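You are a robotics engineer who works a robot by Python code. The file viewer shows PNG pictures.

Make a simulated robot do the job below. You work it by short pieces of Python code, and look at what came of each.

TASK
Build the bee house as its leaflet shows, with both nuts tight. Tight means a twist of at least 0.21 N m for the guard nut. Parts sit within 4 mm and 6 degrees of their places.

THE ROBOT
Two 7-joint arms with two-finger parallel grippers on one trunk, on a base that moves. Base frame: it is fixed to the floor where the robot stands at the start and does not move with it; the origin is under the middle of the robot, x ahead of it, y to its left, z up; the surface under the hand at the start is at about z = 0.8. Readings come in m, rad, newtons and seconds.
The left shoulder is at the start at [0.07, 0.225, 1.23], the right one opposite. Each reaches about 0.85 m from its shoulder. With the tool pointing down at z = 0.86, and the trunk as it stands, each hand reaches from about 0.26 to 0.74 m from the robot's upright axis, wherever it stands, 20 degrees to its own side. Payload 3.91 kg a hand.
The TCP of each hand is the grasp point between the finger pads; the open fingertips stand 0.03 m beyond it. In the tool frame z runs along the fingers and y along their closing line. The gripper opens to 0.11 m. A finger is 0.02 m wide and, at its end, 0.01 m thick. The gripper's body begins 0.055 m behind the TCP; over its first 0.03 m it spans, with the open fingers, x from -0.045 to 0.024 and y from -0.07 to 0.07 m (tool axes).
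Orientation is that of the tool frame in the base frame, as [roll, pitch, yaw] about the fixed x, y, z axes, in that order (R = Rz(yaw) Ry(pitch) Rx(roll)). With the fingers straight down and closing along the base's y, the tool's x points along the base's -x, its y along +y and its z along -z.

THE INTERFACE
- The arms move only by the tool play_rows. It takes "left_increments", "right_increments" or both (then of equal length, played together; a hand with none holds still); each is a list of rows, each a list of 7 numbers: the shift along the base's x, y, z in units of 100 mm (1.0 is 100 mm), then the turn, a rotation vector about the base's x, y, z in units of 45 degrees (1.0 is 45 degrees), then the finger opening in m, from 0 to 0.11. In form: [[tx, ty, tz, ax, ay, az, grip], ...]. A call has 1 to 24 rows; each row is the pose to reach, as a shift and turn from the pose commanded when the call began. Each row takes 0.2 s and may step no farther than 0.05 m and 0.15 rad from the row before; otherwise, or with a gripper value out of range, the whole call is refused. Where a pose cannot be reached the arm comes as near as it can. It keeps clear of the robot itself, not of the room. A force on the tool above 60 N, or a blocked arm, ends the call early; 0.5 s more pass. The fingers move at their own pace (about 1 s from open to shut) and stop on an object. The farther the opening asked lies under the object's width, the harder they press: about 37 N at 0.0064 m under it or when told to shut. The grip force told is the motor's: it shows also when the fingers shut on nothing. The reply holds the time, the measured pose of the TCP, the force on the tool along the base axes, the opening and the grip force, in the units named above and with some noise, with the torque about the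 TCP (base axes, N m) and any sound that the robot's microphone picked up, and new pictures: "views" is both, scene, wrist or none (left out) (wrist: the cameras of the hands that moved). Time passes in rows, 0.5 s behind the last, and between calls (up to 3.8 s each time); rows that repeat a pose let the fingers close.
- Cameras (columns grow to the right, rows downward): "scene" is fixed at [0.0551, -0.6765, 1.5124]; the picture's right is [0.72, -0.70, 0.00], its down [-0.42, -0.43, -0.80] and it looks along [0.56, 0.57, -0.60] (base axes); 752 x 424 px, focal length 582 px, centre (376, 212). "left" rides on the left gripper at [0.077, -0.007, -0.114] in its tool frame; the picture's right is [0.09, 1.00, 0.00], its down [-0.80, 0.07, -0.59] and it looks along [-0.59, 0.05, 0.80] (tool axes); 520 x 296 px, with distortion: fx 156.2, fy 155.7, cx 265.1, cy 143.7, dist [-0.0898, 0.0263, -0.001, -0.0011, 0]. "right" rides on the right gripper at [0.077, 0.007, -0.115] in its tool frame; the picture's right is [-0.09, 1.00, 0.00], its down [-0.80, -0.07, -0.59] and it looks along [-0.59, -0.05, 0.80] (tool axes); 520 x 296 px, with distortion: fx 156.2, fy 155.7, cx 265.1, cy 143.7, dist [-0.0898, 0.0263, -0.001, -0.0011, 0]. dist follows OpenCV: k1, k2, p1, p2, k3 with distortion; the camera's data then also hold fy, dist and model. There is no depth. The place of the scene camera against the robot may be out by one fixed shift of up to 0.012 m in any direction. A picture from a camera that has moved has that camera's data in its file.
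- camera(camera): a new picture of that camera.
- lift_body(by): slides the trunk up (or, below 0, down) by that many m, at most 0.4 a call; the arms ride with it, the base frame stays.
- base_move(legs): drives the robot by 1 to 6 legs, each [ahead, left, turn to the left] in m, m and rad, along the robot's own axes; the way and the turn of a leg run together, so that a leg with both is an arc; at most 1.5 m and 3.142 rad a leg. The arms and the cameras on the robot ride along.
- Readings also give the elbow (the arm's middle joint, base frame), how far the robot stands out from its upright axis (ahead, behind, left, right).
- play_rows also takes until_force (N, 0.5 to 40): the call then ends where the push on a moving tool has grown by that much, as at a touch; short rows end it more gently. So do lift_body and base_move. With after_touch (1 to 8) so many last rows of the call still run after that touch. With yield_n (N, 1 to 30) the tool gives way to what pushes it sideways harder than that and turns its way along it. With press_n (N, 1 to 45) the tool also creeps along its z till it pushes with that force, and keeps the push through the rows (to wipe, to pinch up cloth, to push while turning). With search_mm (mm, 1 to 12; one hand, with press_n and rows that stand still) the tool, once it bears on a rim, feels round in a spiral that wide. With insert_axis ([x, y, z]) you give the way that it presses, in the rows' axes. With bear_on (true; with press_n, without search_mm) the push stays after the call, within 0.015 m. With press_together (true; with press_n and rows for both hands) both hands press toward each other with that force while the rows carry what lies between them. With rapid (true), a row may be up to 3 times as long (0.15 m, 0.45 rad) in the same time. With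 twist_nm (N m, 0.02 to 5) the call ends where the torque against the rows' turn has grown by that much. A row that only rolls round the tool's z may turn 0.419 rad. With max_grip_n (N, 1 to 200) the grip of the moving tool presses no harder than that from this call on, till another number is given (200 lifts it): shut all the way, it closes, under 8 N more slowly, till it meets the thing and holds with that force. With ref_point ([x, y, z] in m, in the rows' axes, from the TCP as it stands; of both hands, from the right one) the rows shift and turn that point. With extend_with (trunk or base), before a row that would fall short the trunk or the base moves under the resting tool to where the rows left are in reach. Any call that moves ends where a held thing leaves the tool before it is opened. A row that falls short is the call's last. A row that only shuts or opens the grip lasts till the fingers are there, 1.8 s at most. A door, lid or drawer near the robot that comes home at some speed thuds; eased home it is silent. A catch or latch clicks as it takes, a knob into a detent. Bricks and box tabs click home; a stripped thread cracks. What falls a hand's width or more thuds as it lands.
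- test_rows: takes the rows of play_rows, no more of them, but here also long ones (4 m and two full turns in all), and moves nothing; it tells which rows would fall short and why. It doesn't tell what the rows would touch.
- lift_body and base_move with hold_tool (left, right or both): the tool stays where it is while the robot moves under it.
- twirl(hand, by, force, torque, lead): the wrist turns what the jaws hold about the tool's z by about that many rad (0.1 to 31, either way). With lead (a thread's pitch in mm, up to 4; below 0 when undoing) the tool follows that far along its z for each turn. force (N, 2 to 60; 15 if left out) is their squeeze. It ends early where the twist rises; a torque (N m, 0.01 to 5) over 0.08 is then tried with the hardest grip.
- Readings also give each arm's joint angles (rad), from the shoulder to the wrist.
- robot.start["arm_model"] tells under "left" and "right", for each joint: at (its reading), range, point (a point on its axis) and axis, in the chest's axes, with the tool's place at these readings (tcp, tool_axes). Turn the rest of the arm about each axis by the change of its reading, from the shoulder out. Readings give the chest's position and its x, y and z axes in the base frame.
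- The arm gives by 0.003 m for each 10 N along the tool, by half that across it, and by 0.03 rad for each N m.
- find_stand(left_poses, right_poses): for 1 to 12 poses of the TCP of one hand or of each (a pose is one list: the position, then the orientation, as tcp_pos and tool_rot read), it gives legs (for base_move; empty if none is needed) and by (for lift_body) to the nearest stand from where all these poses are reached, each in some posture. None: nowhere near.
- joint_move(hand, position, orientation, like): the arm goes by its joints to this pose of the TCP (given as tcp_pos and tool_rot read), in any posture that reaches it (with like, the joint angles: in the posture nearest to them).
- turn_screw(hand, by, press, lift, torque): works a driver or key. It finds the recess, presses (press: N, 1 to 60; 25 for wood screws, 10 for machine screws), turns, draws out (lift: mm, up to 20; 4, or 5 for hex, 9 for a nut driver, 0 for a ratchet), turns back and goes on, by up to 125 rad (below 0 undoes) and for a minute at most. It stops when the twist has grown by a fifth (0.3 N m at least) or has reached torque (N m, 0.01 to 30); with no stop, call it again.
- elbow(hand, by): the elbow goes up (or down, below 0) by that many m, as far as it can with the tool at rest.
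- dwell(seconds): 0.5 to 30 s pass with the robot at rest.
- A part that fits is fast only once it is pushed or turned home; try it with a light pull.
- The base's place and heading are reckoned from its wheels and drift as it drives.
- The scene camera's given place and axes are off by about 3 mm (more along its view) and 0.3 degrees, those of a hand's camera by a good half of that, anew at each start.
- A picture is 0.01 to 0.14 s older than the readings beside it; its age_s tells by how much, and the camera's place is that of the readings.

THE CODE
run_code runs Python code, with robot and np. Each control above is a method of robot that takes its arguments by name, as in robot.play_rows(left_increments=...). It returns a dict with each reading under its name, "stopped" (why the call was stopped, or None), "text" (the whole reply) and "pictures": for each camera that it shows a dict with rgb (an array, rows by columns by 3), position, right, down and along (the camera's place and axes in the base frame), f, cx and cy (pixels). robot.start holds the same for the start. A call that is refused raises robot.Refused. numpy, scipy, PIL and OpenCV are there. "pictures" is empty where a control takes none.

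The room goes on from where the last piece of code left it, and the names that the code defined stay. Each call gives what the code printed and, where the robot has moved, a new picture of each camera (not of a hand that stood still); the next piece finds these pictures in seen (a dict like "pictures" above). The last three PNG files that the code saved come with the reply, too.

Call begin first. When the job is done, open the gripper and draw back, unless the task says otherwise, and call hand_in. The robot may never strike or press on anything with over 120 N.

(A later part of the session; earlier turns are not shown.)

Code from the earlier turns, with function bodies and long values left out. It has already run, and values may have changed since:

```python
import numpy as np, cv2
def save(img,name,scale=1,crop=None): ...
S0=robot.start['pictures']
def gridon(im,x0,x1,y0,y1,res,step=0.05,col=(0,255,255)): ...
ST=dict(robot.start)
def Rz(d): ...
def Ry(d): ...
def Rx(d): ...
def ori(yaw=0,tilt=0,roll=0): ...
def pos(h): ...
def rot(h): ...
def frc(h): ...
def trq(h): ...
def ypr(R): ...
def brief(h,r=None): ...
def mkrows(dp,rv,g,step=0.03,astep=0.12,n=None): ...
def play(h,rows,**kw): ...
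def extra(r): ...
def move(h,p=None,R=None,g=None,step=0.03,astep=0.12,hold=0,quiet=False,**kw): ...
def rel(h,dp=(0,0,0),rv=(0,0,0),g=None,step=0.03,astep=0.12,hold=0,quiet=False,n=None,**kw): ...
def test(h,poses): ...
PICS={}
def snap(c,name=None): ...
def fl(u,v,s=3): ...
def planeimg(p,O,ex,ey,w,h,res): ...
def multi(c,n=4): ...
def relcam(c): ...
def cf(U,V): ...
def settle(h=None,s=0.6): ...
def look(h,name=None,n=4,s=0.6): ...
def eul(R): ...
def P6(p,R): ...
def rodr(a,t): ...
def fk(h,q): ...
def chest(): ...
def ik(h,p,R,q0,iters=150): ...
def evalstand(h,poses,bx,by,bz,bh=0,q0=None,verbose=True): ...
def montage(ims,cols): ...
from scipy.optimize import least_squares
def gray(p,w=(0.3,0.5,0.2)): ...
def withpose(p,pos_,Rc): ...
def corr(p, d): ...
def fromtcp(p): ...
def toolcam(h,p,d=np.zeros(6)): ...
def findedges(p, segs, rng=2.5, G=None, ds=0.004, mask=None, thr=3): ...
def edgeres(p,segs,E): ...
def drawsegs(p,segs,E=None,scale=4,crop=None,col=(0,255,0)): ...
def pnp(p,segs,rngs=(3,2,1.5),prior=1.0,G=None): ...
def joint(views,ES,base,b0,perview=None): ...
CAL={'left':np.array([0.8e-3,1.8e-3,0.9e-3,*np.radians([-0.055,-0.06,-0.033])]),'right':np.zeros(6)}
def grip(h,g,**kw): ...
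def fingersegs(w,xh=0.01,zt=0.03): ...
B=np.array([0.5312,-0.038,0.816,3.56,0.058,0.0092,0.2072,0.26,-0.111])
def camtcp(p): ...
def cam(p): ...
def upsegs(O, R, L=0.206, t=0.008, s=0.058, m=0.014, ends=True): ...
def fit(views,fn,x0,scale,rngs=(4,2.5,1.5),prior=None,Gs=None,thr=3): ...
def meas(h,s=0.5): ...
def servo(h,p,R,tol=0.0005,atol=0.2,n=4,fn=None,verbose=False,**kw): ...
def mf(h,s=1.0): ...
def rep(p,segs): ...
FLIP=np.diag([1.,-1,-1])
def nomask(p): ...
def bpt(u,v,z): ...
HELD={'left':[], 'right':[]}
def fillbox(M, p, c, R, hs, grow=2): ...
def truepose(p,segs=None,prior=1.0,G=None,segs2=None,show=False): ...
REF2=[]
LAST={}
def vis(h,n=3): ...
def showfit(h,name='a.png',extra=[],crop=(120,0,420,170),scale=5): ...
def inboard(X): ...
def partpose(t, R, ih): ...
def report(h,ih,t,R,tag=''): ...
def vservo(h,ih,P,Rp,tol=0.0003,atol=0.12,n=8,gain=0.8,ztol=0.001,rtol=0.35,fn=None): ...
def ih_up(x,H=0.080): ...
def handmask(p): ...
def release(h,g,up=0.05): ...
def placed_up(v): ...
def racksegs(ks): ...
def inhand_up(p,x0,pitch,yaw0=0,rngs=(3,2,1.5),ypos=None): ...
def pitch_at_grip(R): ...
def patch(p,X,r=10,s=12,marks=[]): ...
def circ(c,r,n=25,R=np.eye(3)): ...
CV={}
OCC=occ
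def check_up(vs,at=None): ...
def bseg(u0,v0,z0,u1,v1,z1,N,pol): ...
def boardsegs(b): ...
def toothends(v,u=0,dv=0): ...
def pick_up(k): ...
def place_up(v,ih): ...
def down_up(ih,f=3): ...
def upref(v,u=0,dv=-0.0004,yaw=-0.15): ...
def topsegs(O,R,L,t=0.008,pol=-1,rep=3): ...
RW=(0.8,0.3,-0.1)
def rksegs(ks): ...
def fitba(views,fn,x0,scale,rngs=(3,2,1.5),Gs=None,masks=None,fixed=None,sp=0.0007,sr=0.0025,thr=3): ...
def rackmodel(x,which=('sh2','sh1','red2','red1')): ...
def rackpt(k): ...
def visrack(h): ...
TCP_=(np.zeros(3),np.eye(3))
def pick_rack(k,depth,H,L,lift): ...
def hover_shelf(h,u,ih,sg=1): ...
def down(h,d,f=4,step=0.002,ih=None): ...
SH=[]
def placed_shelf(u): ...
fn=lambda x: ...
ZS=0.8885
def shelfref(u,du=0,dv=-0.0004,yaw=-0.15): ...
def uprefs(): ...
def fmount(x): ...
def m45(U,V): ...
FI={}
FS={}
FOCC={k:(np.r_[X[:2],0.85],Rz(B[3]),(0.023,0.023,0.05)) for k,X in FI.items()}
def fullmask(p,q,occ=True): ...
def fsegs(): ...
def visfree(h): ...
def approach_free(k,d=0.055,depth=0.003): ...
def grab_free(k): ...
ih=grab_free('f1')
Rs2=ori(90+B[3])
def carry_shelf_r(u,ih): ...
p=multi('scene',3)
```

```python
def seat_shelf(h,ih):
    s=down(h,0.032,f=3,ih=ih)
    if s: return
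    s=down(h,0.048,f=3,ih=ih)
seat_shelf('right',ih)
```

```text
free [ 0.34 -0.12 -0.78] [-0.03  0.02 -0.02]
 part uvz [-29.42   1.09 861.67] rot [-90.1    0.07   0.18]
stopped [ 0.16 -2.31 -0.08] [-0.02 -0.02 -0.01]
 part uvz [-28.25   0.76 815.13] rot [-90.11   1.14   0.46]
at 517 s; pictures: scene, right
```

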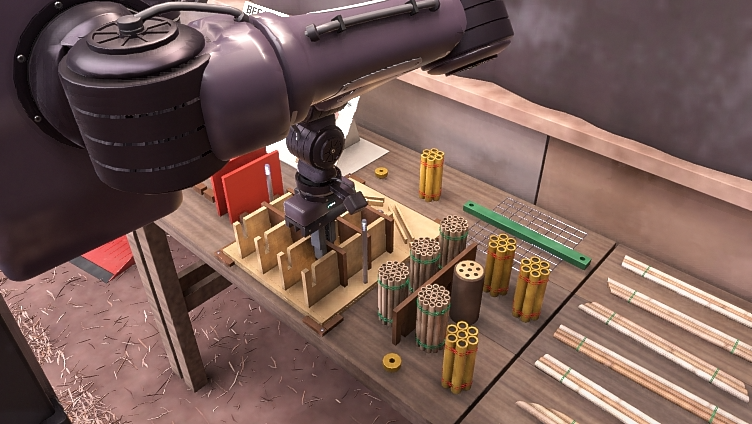

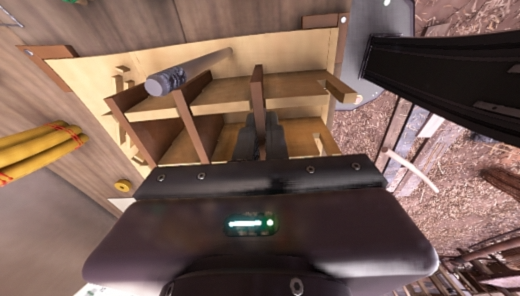

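```python
release('right',0.02,0.08); placed_shelf(-0.029)
def check_shelves(h,Rh,pts):
    vs=[]
    for P in pts:
        move(h,P,Rh,quiet=True); vis(h); vs.append(LAST[h]['q'])
    S=[]
    for u in SH:
        fn=lambda x:topsegs(x[:3],Rz(x[3])@Ry(x[4]),0.206,0.008,pol=0)
        x,Es,m=fit(vs,fn,np.r_[bpt(u,0,ZS),B[3]+90,0],[.002,.002,.002,1,1],rngs=(1.5,1.2)); print(u,np.round(inboard(x[:3])*1e3,2),np.round([x[3]-B[3],x[4]],2),round(m,2)); S+=fn(x)
    save(montage([drawsegs(q,S,None,4,(100,0,440,160)) for q in vs],1),'c.png')
check_shelves('right',Rs2,[bpt(-0.08,-0.04,1.0),bpt(0.05,-0.04,1.0)])
REF2[:]=uprefs()+sum([shelfref(u) for u in SH],[])
move('right',[0.62,-0.2,1.02],ori(150),quiet=True)
approach_free('f2',d=0.056)
```

```text
right t 521.7 p [ 0.5066 -0.0918  0.9653] ytr [93.25 -0.4  -0.32] F [ 0.3  0.  -0.7] T [ 0.    0.02 -0.03] w 0.0204 gf 0.0 stop None
0.029 [ 29.31  -0.89 888.75] [89.76 -0.66] 0.09
0.087 [ 87.12   0.07 888.08] [89.44 -0.26] 0.08
-0.029 [-28.67  -0.18 888.57] [89.78 -0.9 ] 0.11
  err [  1.46   1.61 -10.55] [-0.08 -0.12 -0.09]
  err [-0.31 -0.    0.14] [-0.17 -0.06 -0.07]
  err [-0.3   0.47 -0.4 ] [-0.12 -0.04 -0.1 ]
  err [-0.62  0.61 -0.69] [-0.05 -0.06 -0.16]
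at 537 s; pictures: scene, right, c.png, b.png, a.png
```

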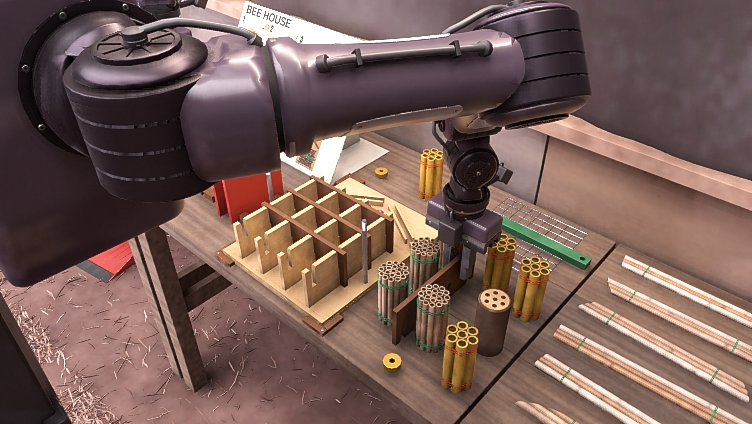

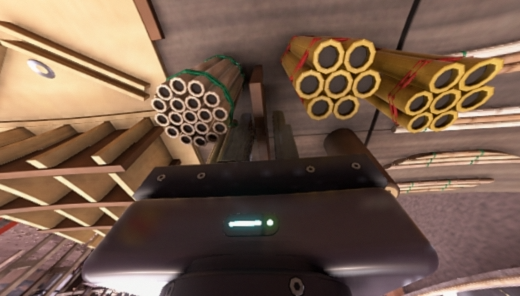

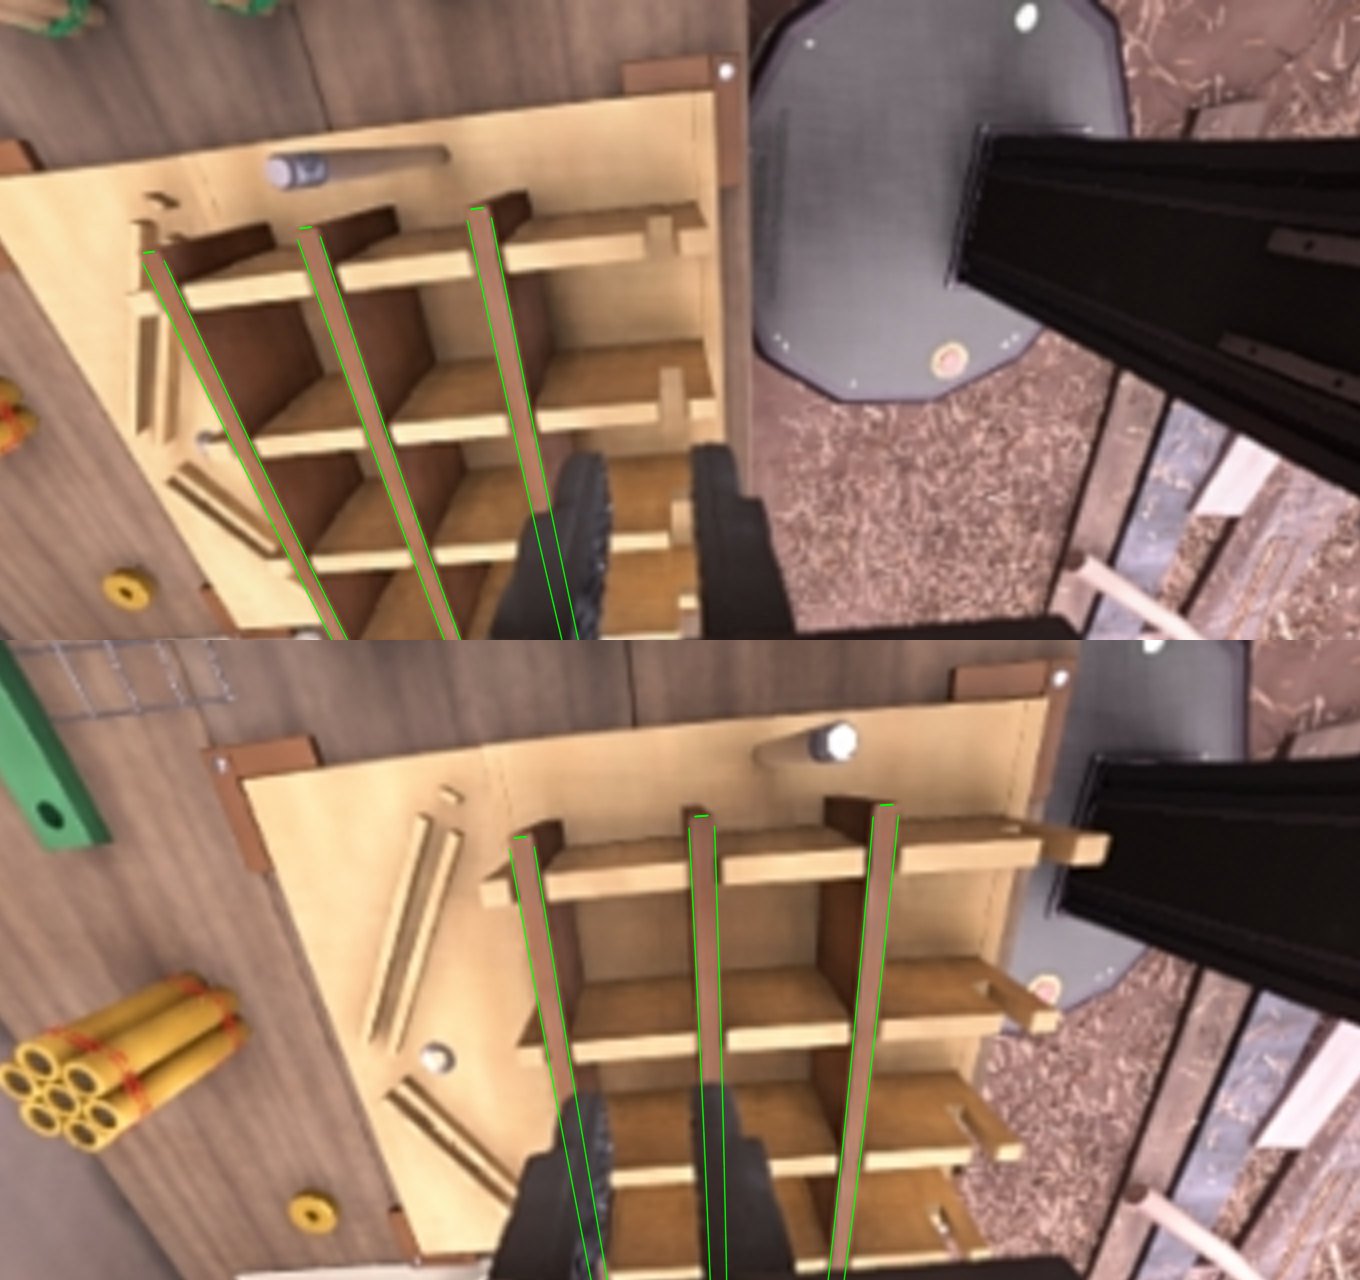

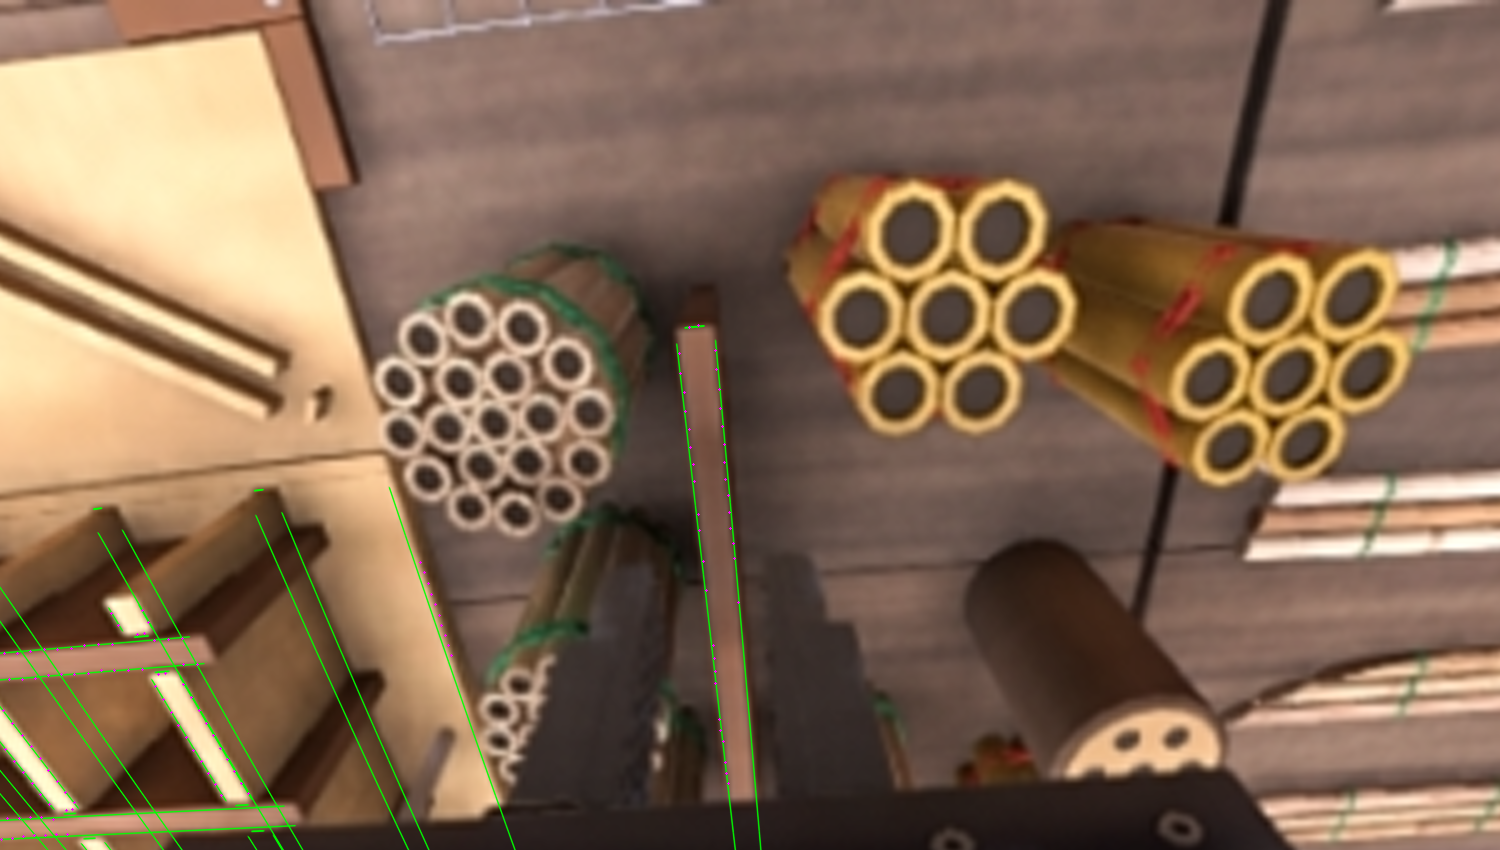

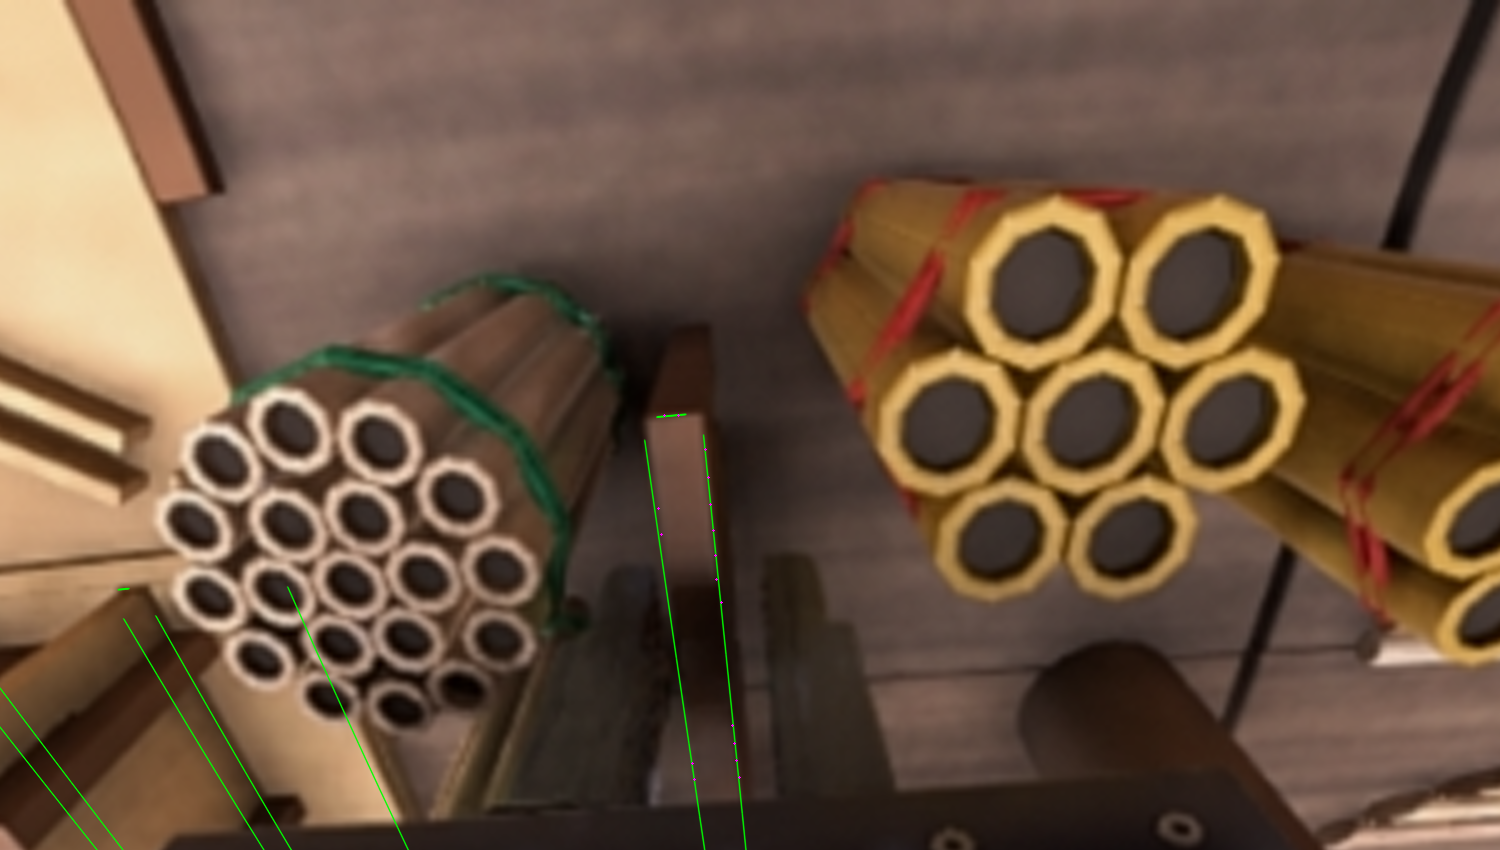

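```python
p=multi('scene',3); PICS['sc537']=p
a=S0['scene']['rgb'][130:424,330:640]; b=p['rgb'][130:424,330:640]
save(np.hstack([a,b]),'a.png',2.6)
d=np.abs(S0['scene']['rgb'].astype(int)-p['rgb'].astype(int)).max(2).astype(np.uint8)
save(np.stack([np.clip(d.astype(int)*3,0,255).astype(np.uint8)]*3,2),'b.png',2)
print(mf('right'),trq('right'),ST['right_elbow'])
```

```text
[-0.06 -0.23  0.13] [ 0.02 -0.02  0.05] [0.474, -0.4342, 1.2998]
at 538 s; pictures: scene, a.png, b.png
```

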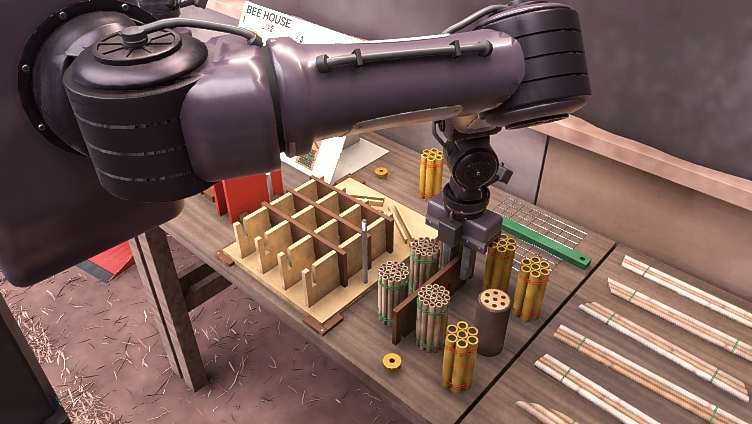

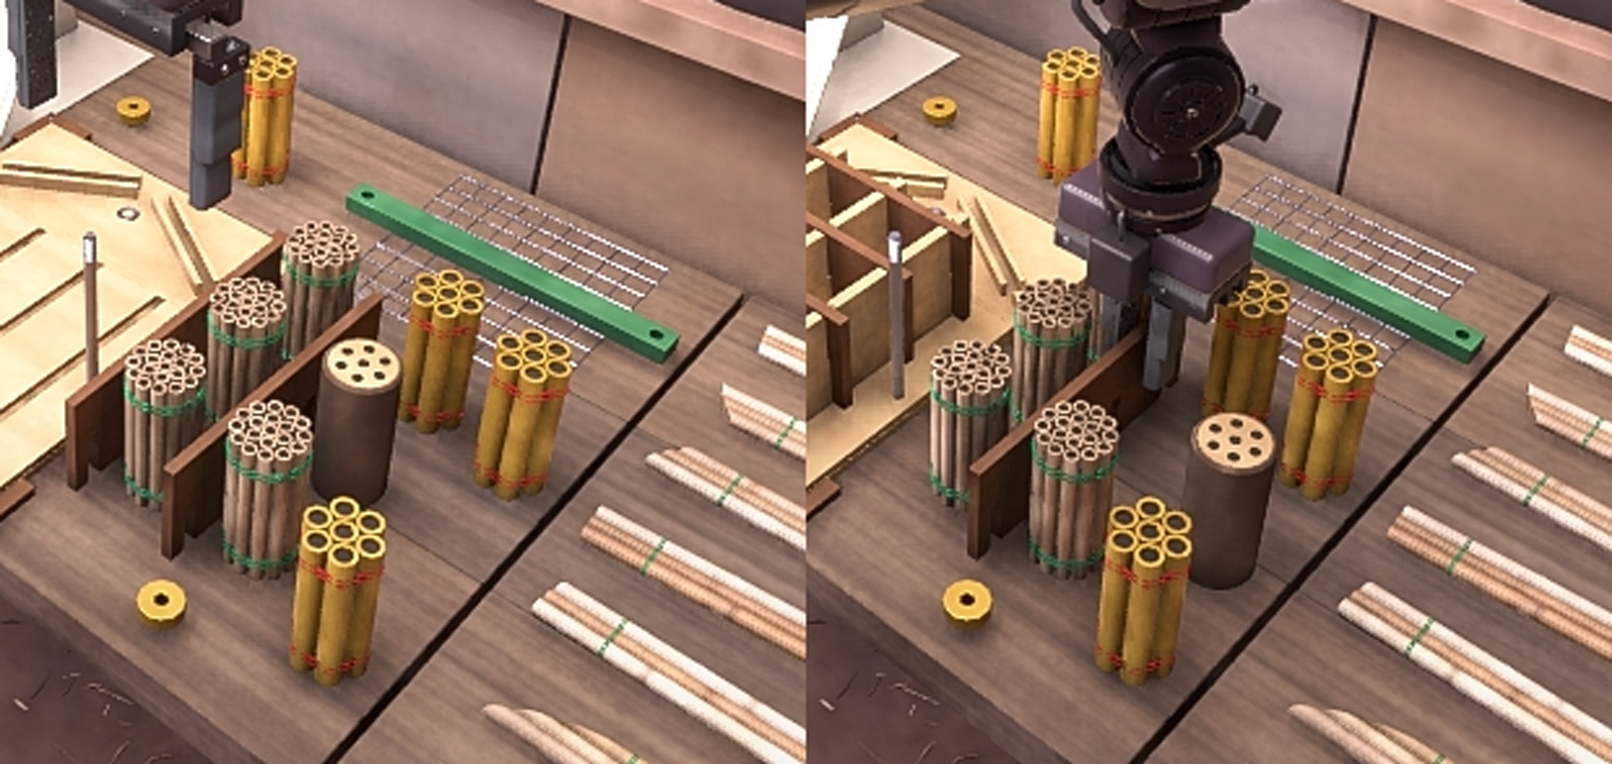

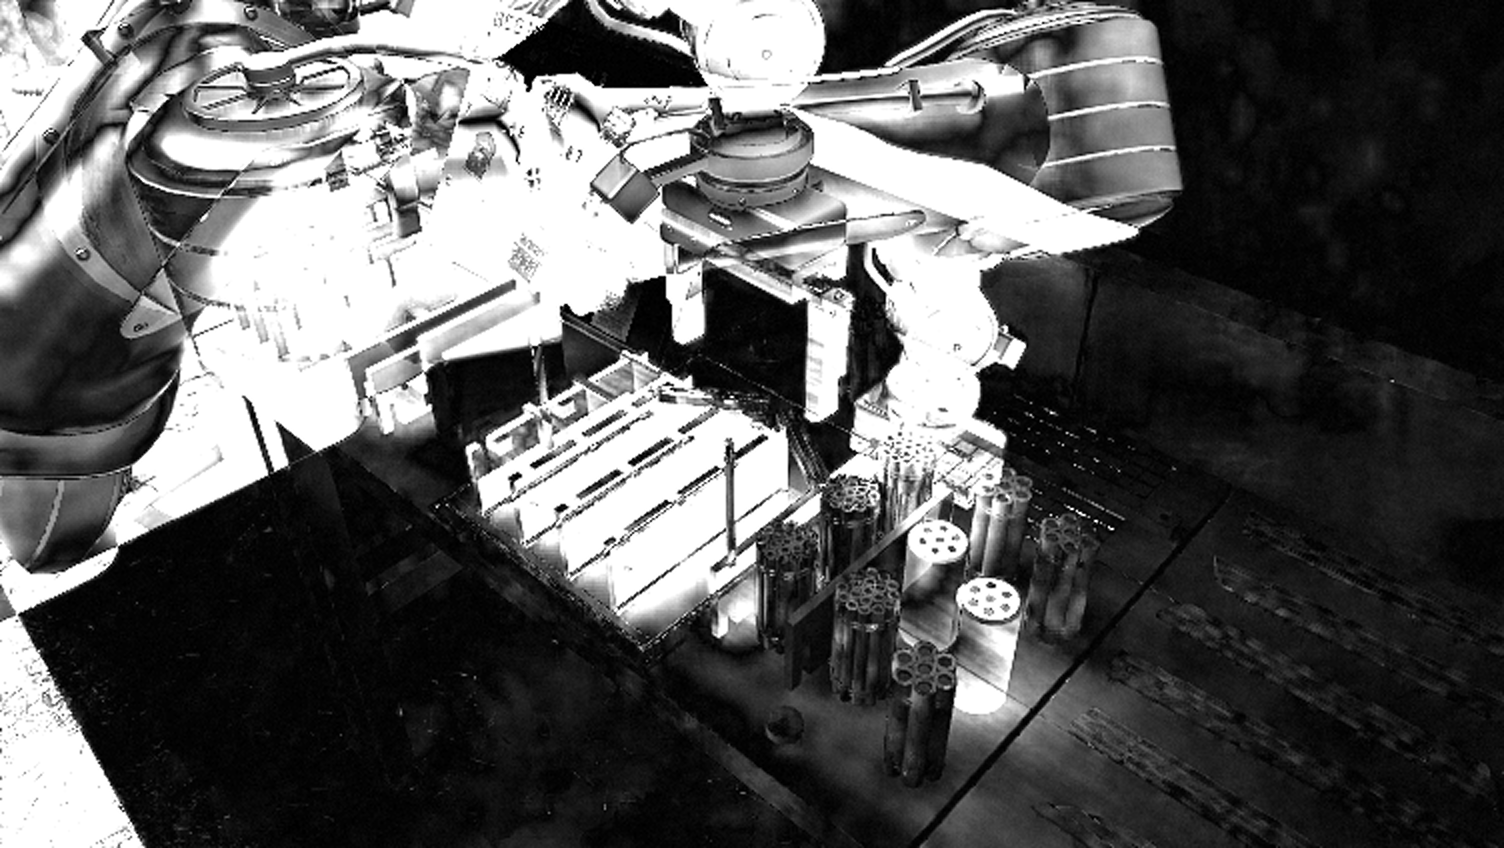

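```python
FI['log']=np.array([0.585,-0.38,0.899]); FOCC['log']=(np.r_[FI['log'][:2],0.85],Rz(B[3]),(0.025,0.025,0.05))
ih=grab_free('f2')
import shutil; shutil.copy('a.png','c.png')
carry_shelf_r(-0.087,ih)
```

```text
right t 538.9 p [ 0.645  -0.2649  0.8697] ytr [-176.45    0.06   -0.03] F [-0.2  0.2 -0.3] T [-0.03 -0.01 -0.04] w 0.0072 gf 36.9 stop None
[0.   0.14 0.21]
in hand [-0.0566 -0.0008 -0.0021] 0.04320009218438299 [-0.057  -0.0004 -0.0028] 0.14937673647556193
right t 545.4 p [ 0.6455 -0.2657  0.9829] ytr [-176.45   -0.06   -0.03] F [ 0.5  1.6 -0.5] T [ 0.02 -0.04  0.03] w 0.0071 gf 37.3 stop None
  >> right joints allow a turn about the tool's z of: [3.665, -2.443]
fit [-0.0573  0.     -0.0012  0.0027  0.447 ] 41
  err [-0.72  1.69 -0.15] [-0.45  0.01 -0.21]
  err [-0.34 -0.08 -0.29] [-0.31 -0.02  0.29]
  err [-1.18 -1.76 -3.75] [-0.53  0.01  0.23]
  err [-0.39 -0.17 -0.21] [ 0.25  0.15 -0.07]
  err [ -0.35  -0.14 -27.73] [ 0.24  0.16 -0.09]
  err [ 0.34 -0.33 -1.42] [ 0.11  0.07 -0.06]
  err [ 0.58 -0.35 -0.07] [-0.1  -0.34 -0.09]
  err [-0.42  0.14  0.77] [-0.11 -0.26 -0.1 ]
at 561 s; pictures: scene, right, c.png, a.png
```

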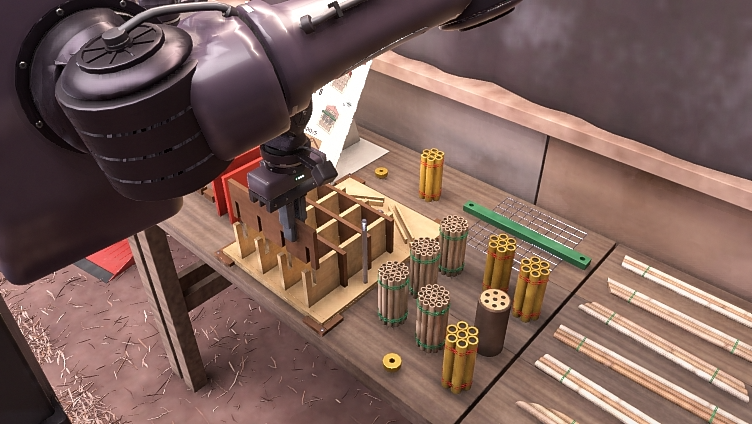

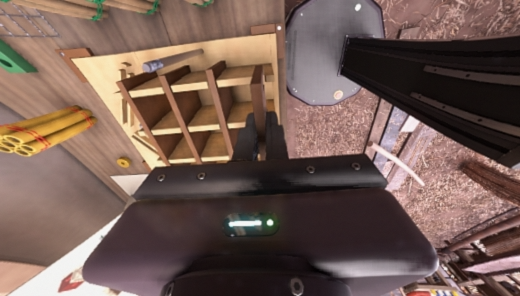

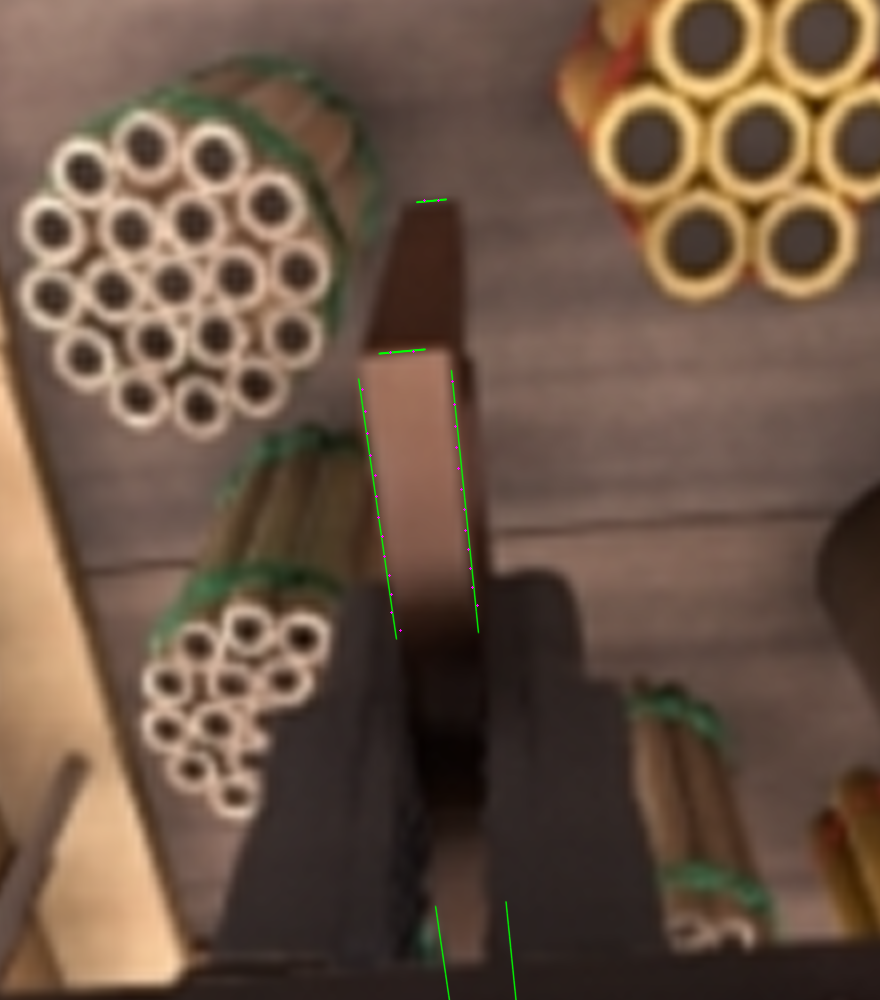

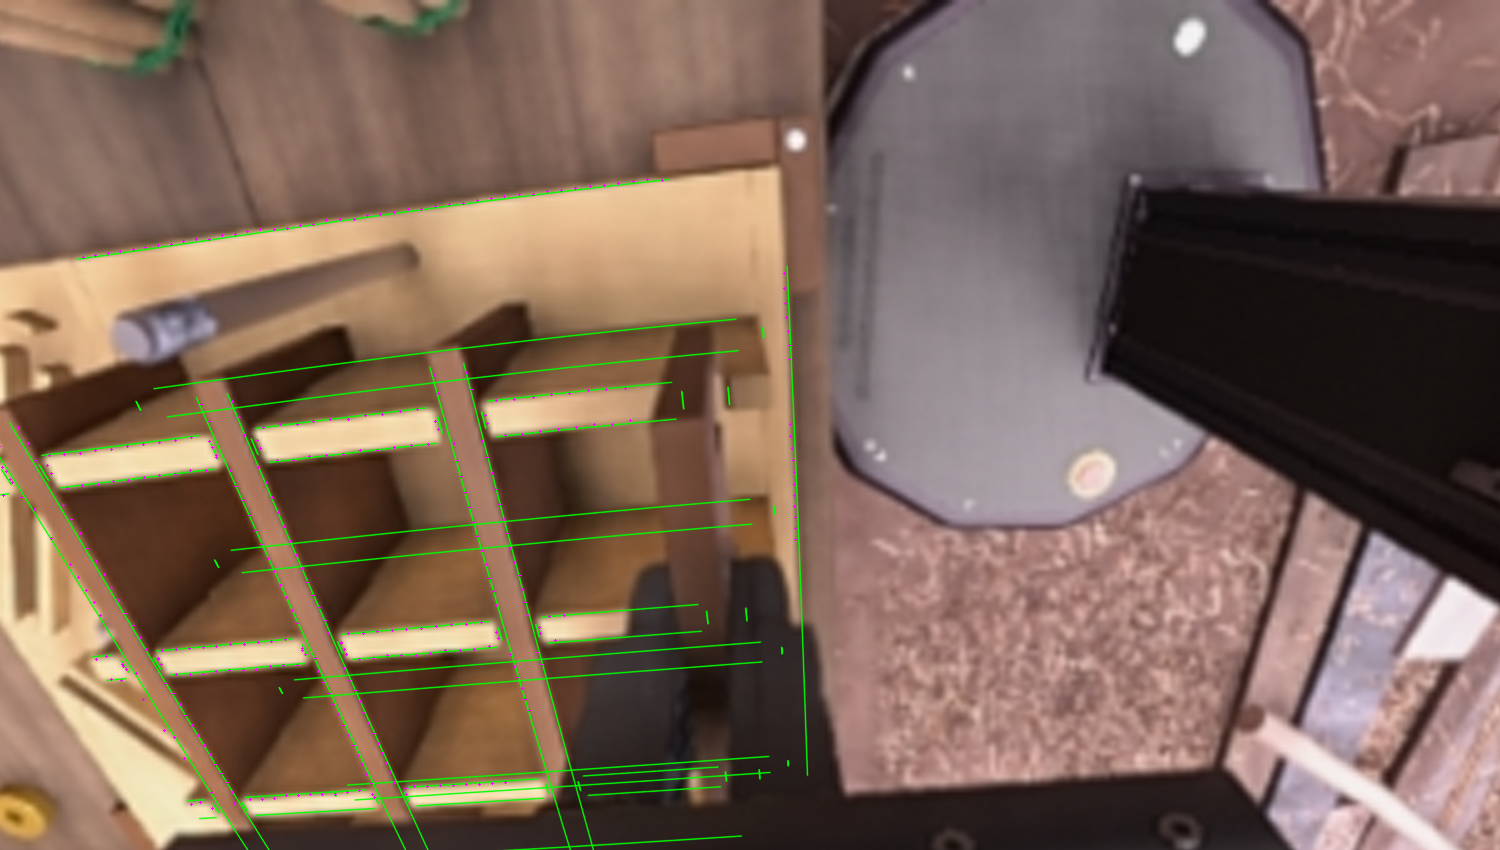

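```python
seat_shelf('right',ih)
```

```text
free [-0.09 -0.33 -0.61] [-0.02  0.02  0.02]
 part uvz [-87.07   0.4  859.91] rot [-90.05  -0.39  -0.31]
stopped [ 0.41 -0.16 -0.17] [ 0.04 -0.01  0.  ]
 part uvz [-87.15   0.29 814.45] rot [-90.34  -0.29   0.02]
at 573 s; pictures: scene, right
```

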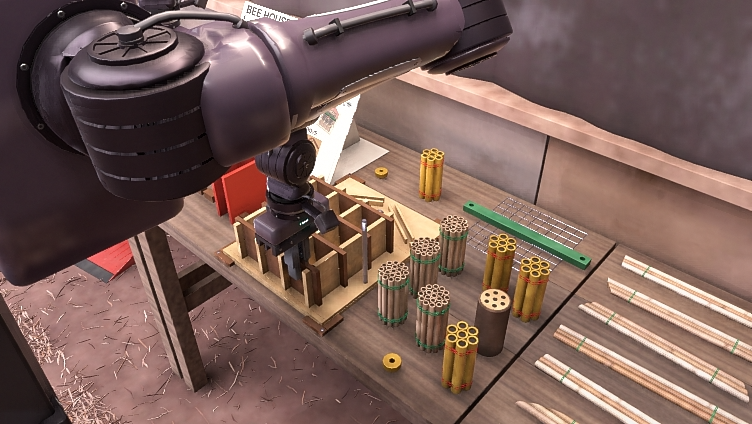

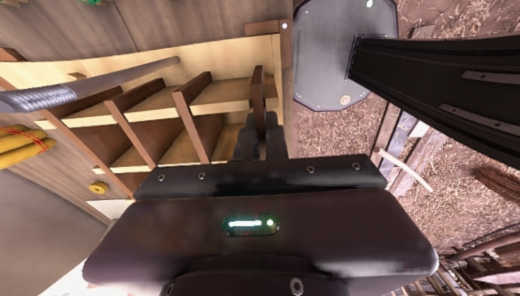

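```python
release('right',0.02,0.08); placed_shelf(-0.087)
check_shelves('right',Rs2,[bpt(-0.06,-0.02,1.01),bpt(0.06,-0.02,1.01)])
REF2[:]=uprefs()+sum([shelfref(u) for u in SH],[])
move('right',[0.55,-0.36,1.06],ori(150),g=0.11,quiet=True)
def bortho(q,z,u0,u1,v0,v1,res,step=0.02):
    im=planeimg(q,bpt(u1,v1,z),-Rz(B[3])[:,1],-Rz(B[3])[:,0],v1-v0,u1-u0,res)
    return gridon(im,u0,u1,v0,v1,res,step)
RV=[PICS['roof0']['q'],PICS['roof1']['q'],CV['CL0'],CV['CL3'],CV['CL8'],PICS['RS0']['q']]
save(montage([bortho(q,0.817,0.10,0.22,-0.135,0.135,0.00035) for q in RV],2),'a.png')
```

```text
right t 577.0 p [ 0.4469 -0.1001  0.9639] ytr [93.14 -0.4   0.15] F [0.3 0.4 0. ] T [0.   0.   0.02] w 0.0201 gf 0.1 stop None
0.029 [ 29.07  -0.12 889.06] [89.93 -0.59] 0.09
0.087 [ 86.72  -0.43 888.56] [89.92 -0.4 ] 0.1
-0.029 [-28.86  -0.26 888.64] [89.67 -0.59] 0.11
-0.087 [-87.11  -0.01 888.56] [89.51 -0.36] 0.14
at 584 s; pictures: scene, right, c.png, a.png
```

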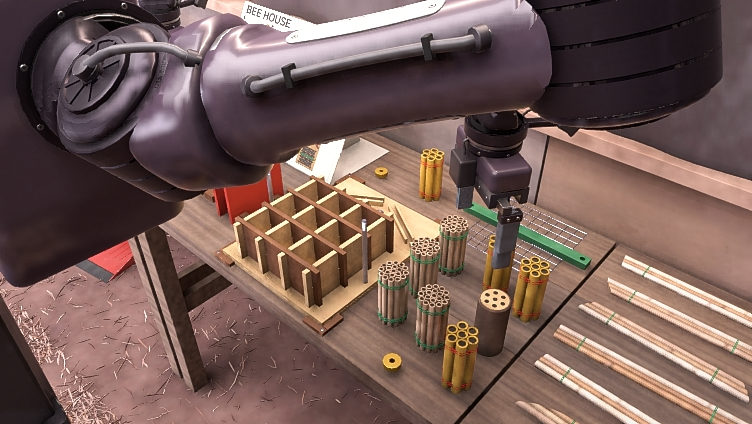

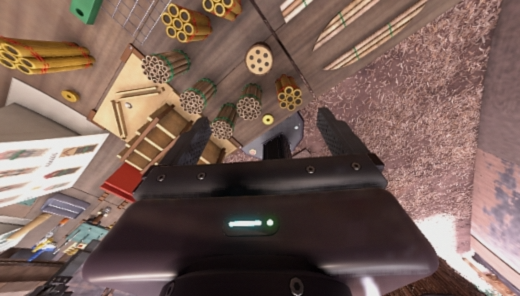

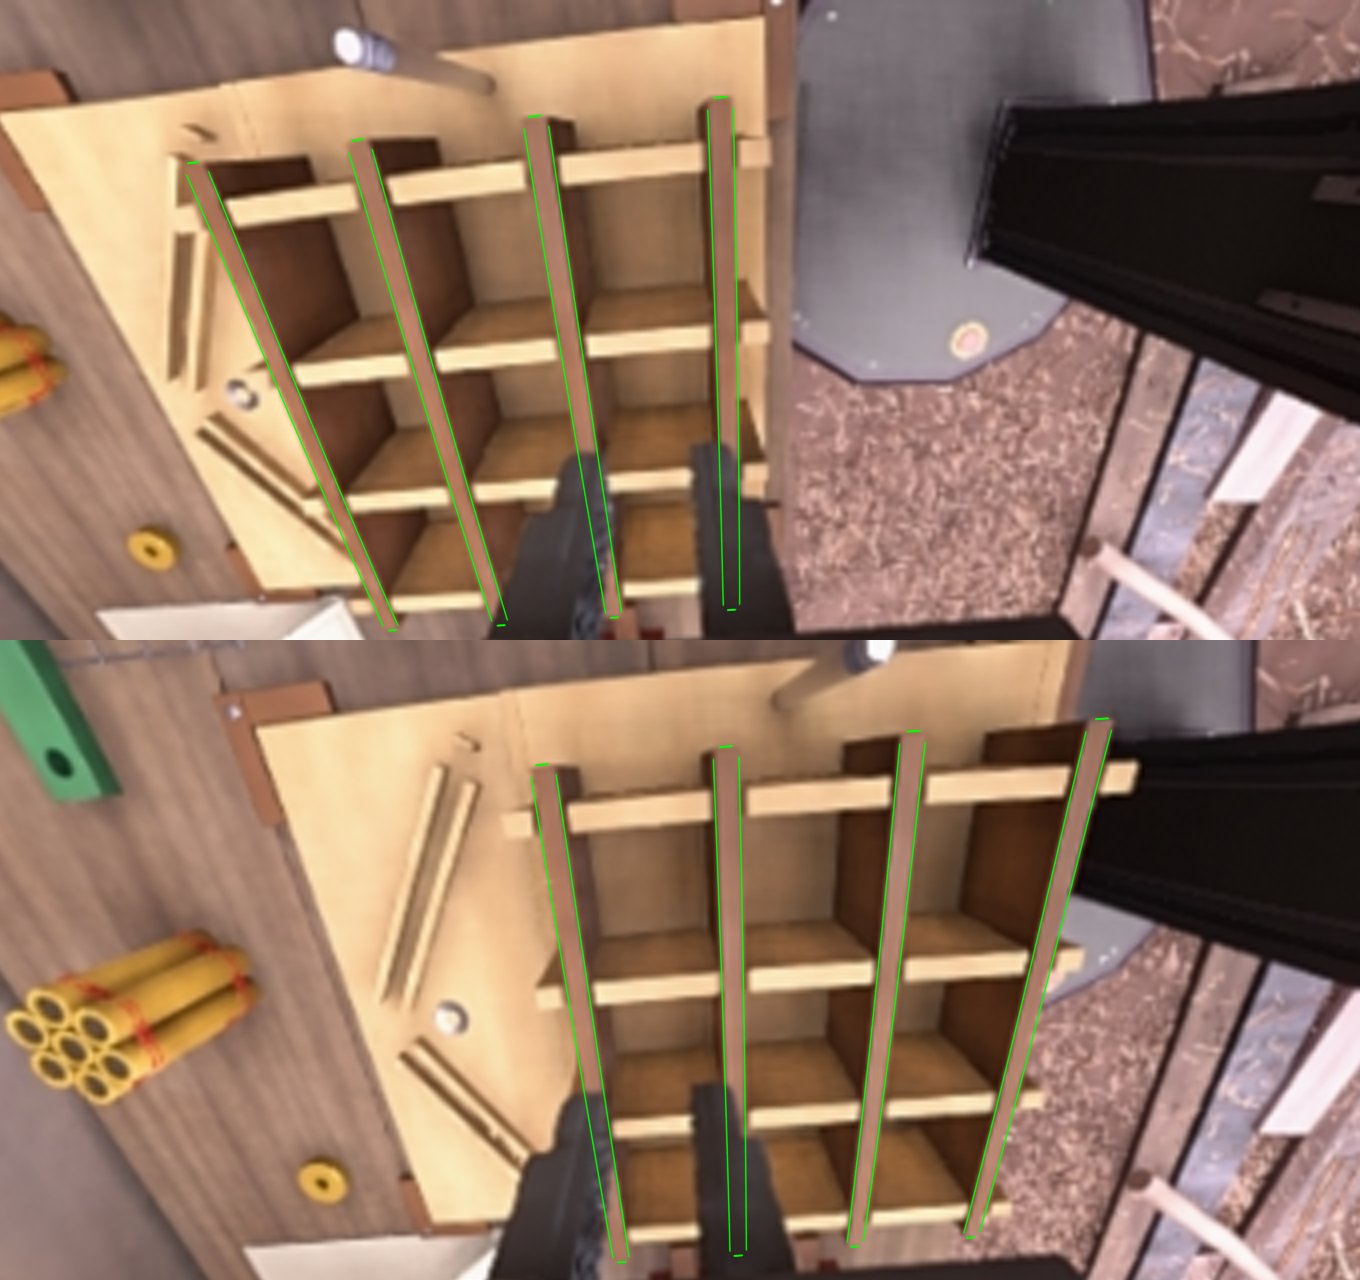

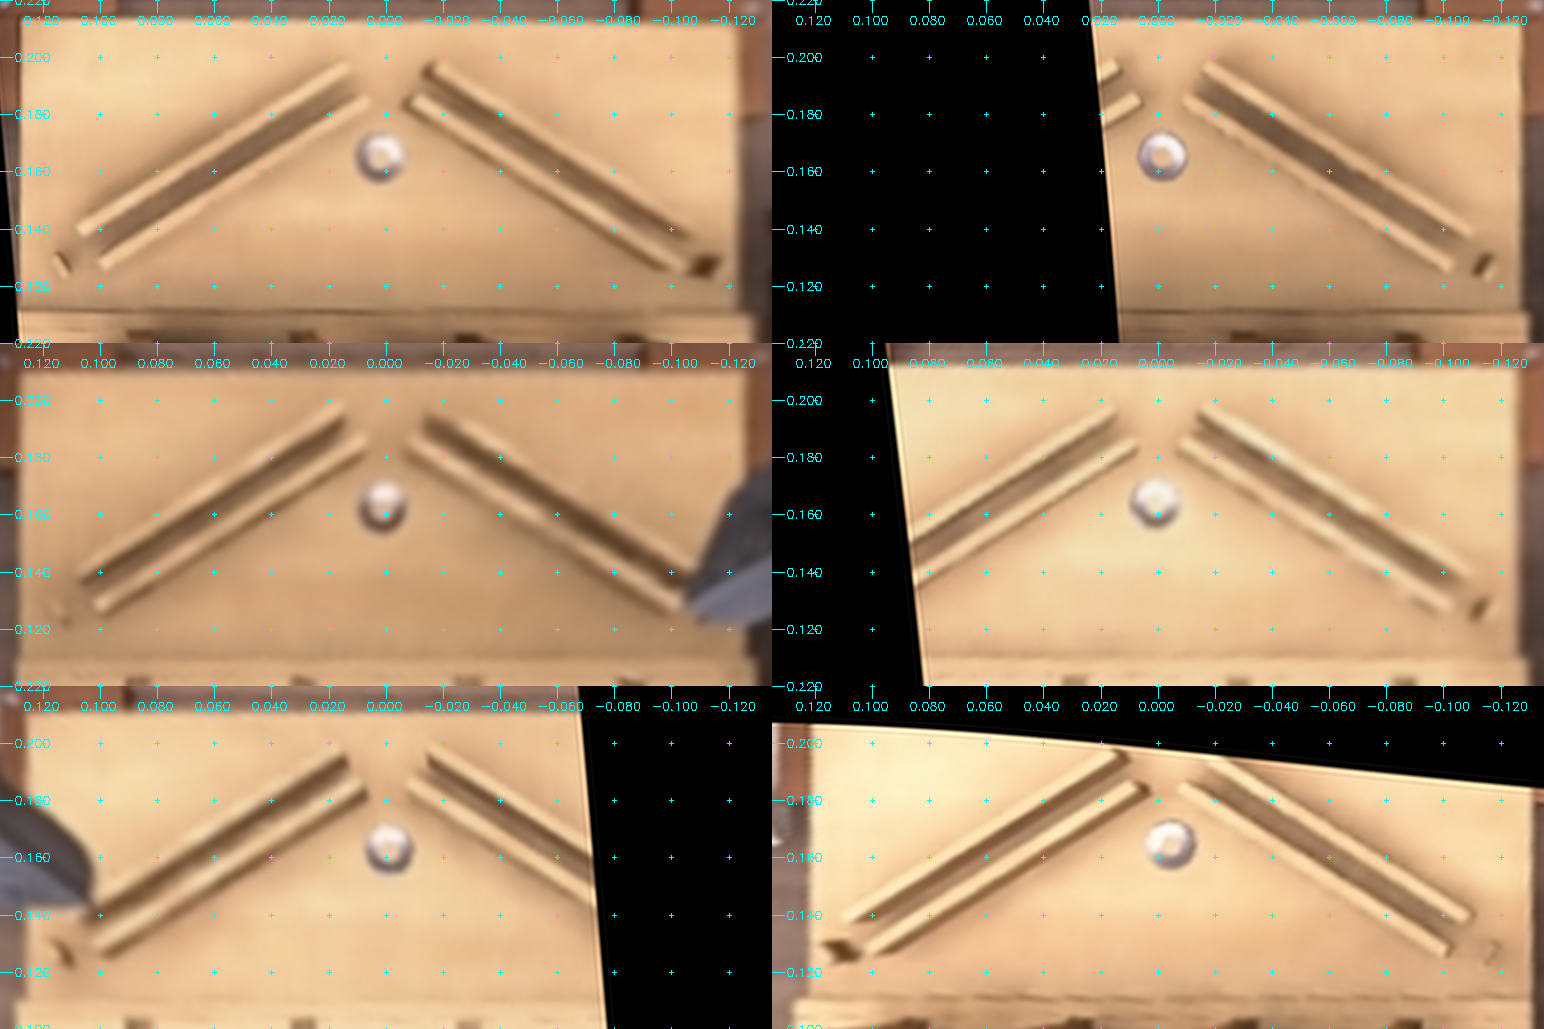

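```python
def roofframe(x,s):
    # origin on the rails' middle; e points from eave to ridge
    R=Rz(B[3]-s*(90-x[2])); return bpt(x[0],s*x[1],0),R
def railsegs(x,sides=(1,-1),stop=True):
    uc,vc,a,zt,g,rw,Lr,es,st=x[:9]; S=[]
    for s in sides:
        O,R=roofframe(x,s); f=lambda e,n,z=zt:O+R@np.array([e,n,0])+[0,0,z]; E_=R[:,0];N=R[:,1]
        for k in(1,-1):
            S+=[(f(-Lr/2+.003,k*g/2),f(Lr/2-.003,k*g/2),k*N,1),(f(-Lr/2+.003,k*(g/2+rw)),f(Lr/2-.003,k*(g/2+rw)),k*N,-1)]
            for e in(1,-1): S+=[(f(e*Lr/2,k*(g/2+0.001)),f(e*Lr/2,k*(g/2+rw-0.001)),e*E_,-1)]*2
        if stop: S+=[(f(-es,-.002),f(-es,.002),E_,-1)]*3+[(f(-es-st,-.002),f(-es-st,.002),-E_,-1)]*3
    return S
RV=[PICS['roof0']['q'],PICS['roof1']['q'],CV['CL3'],CV['CL8'],CV['CL1'],PICS['RS0']['q'],PICS['RS3']['q']]
XF,vv,Es,m=fitba(RV,railsegs,[0.1625,0.0575,32,0.817,0.009,0.004,0.11,0.0655,0.004],[.002,.002,1,.003,.001,.001,.003,.002,.001],rngs=(1.5,1.2,1.2),sp=0.0003,sr=0.001); print(XF,m)
save(montage([drawsegs(vv[0],railsegs(XF),Es[0],7,(220,0,320,160)),drawsegs(vv[1],railsegs(XF),Es[1],7,(220,0,320,160))],2),'a.png')
save(drawsegs(vv[5],railsegs(XF),Es[5],10,(115,0,265,70)),'b.png')
```

```text
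[ 0.1622  0.0581 31.9541  0.8203  0.0088  0.0048  0.1093  0.0655  0.0028] 0.10882037901052777
at 584 s; pictures: a.png, b.png
```

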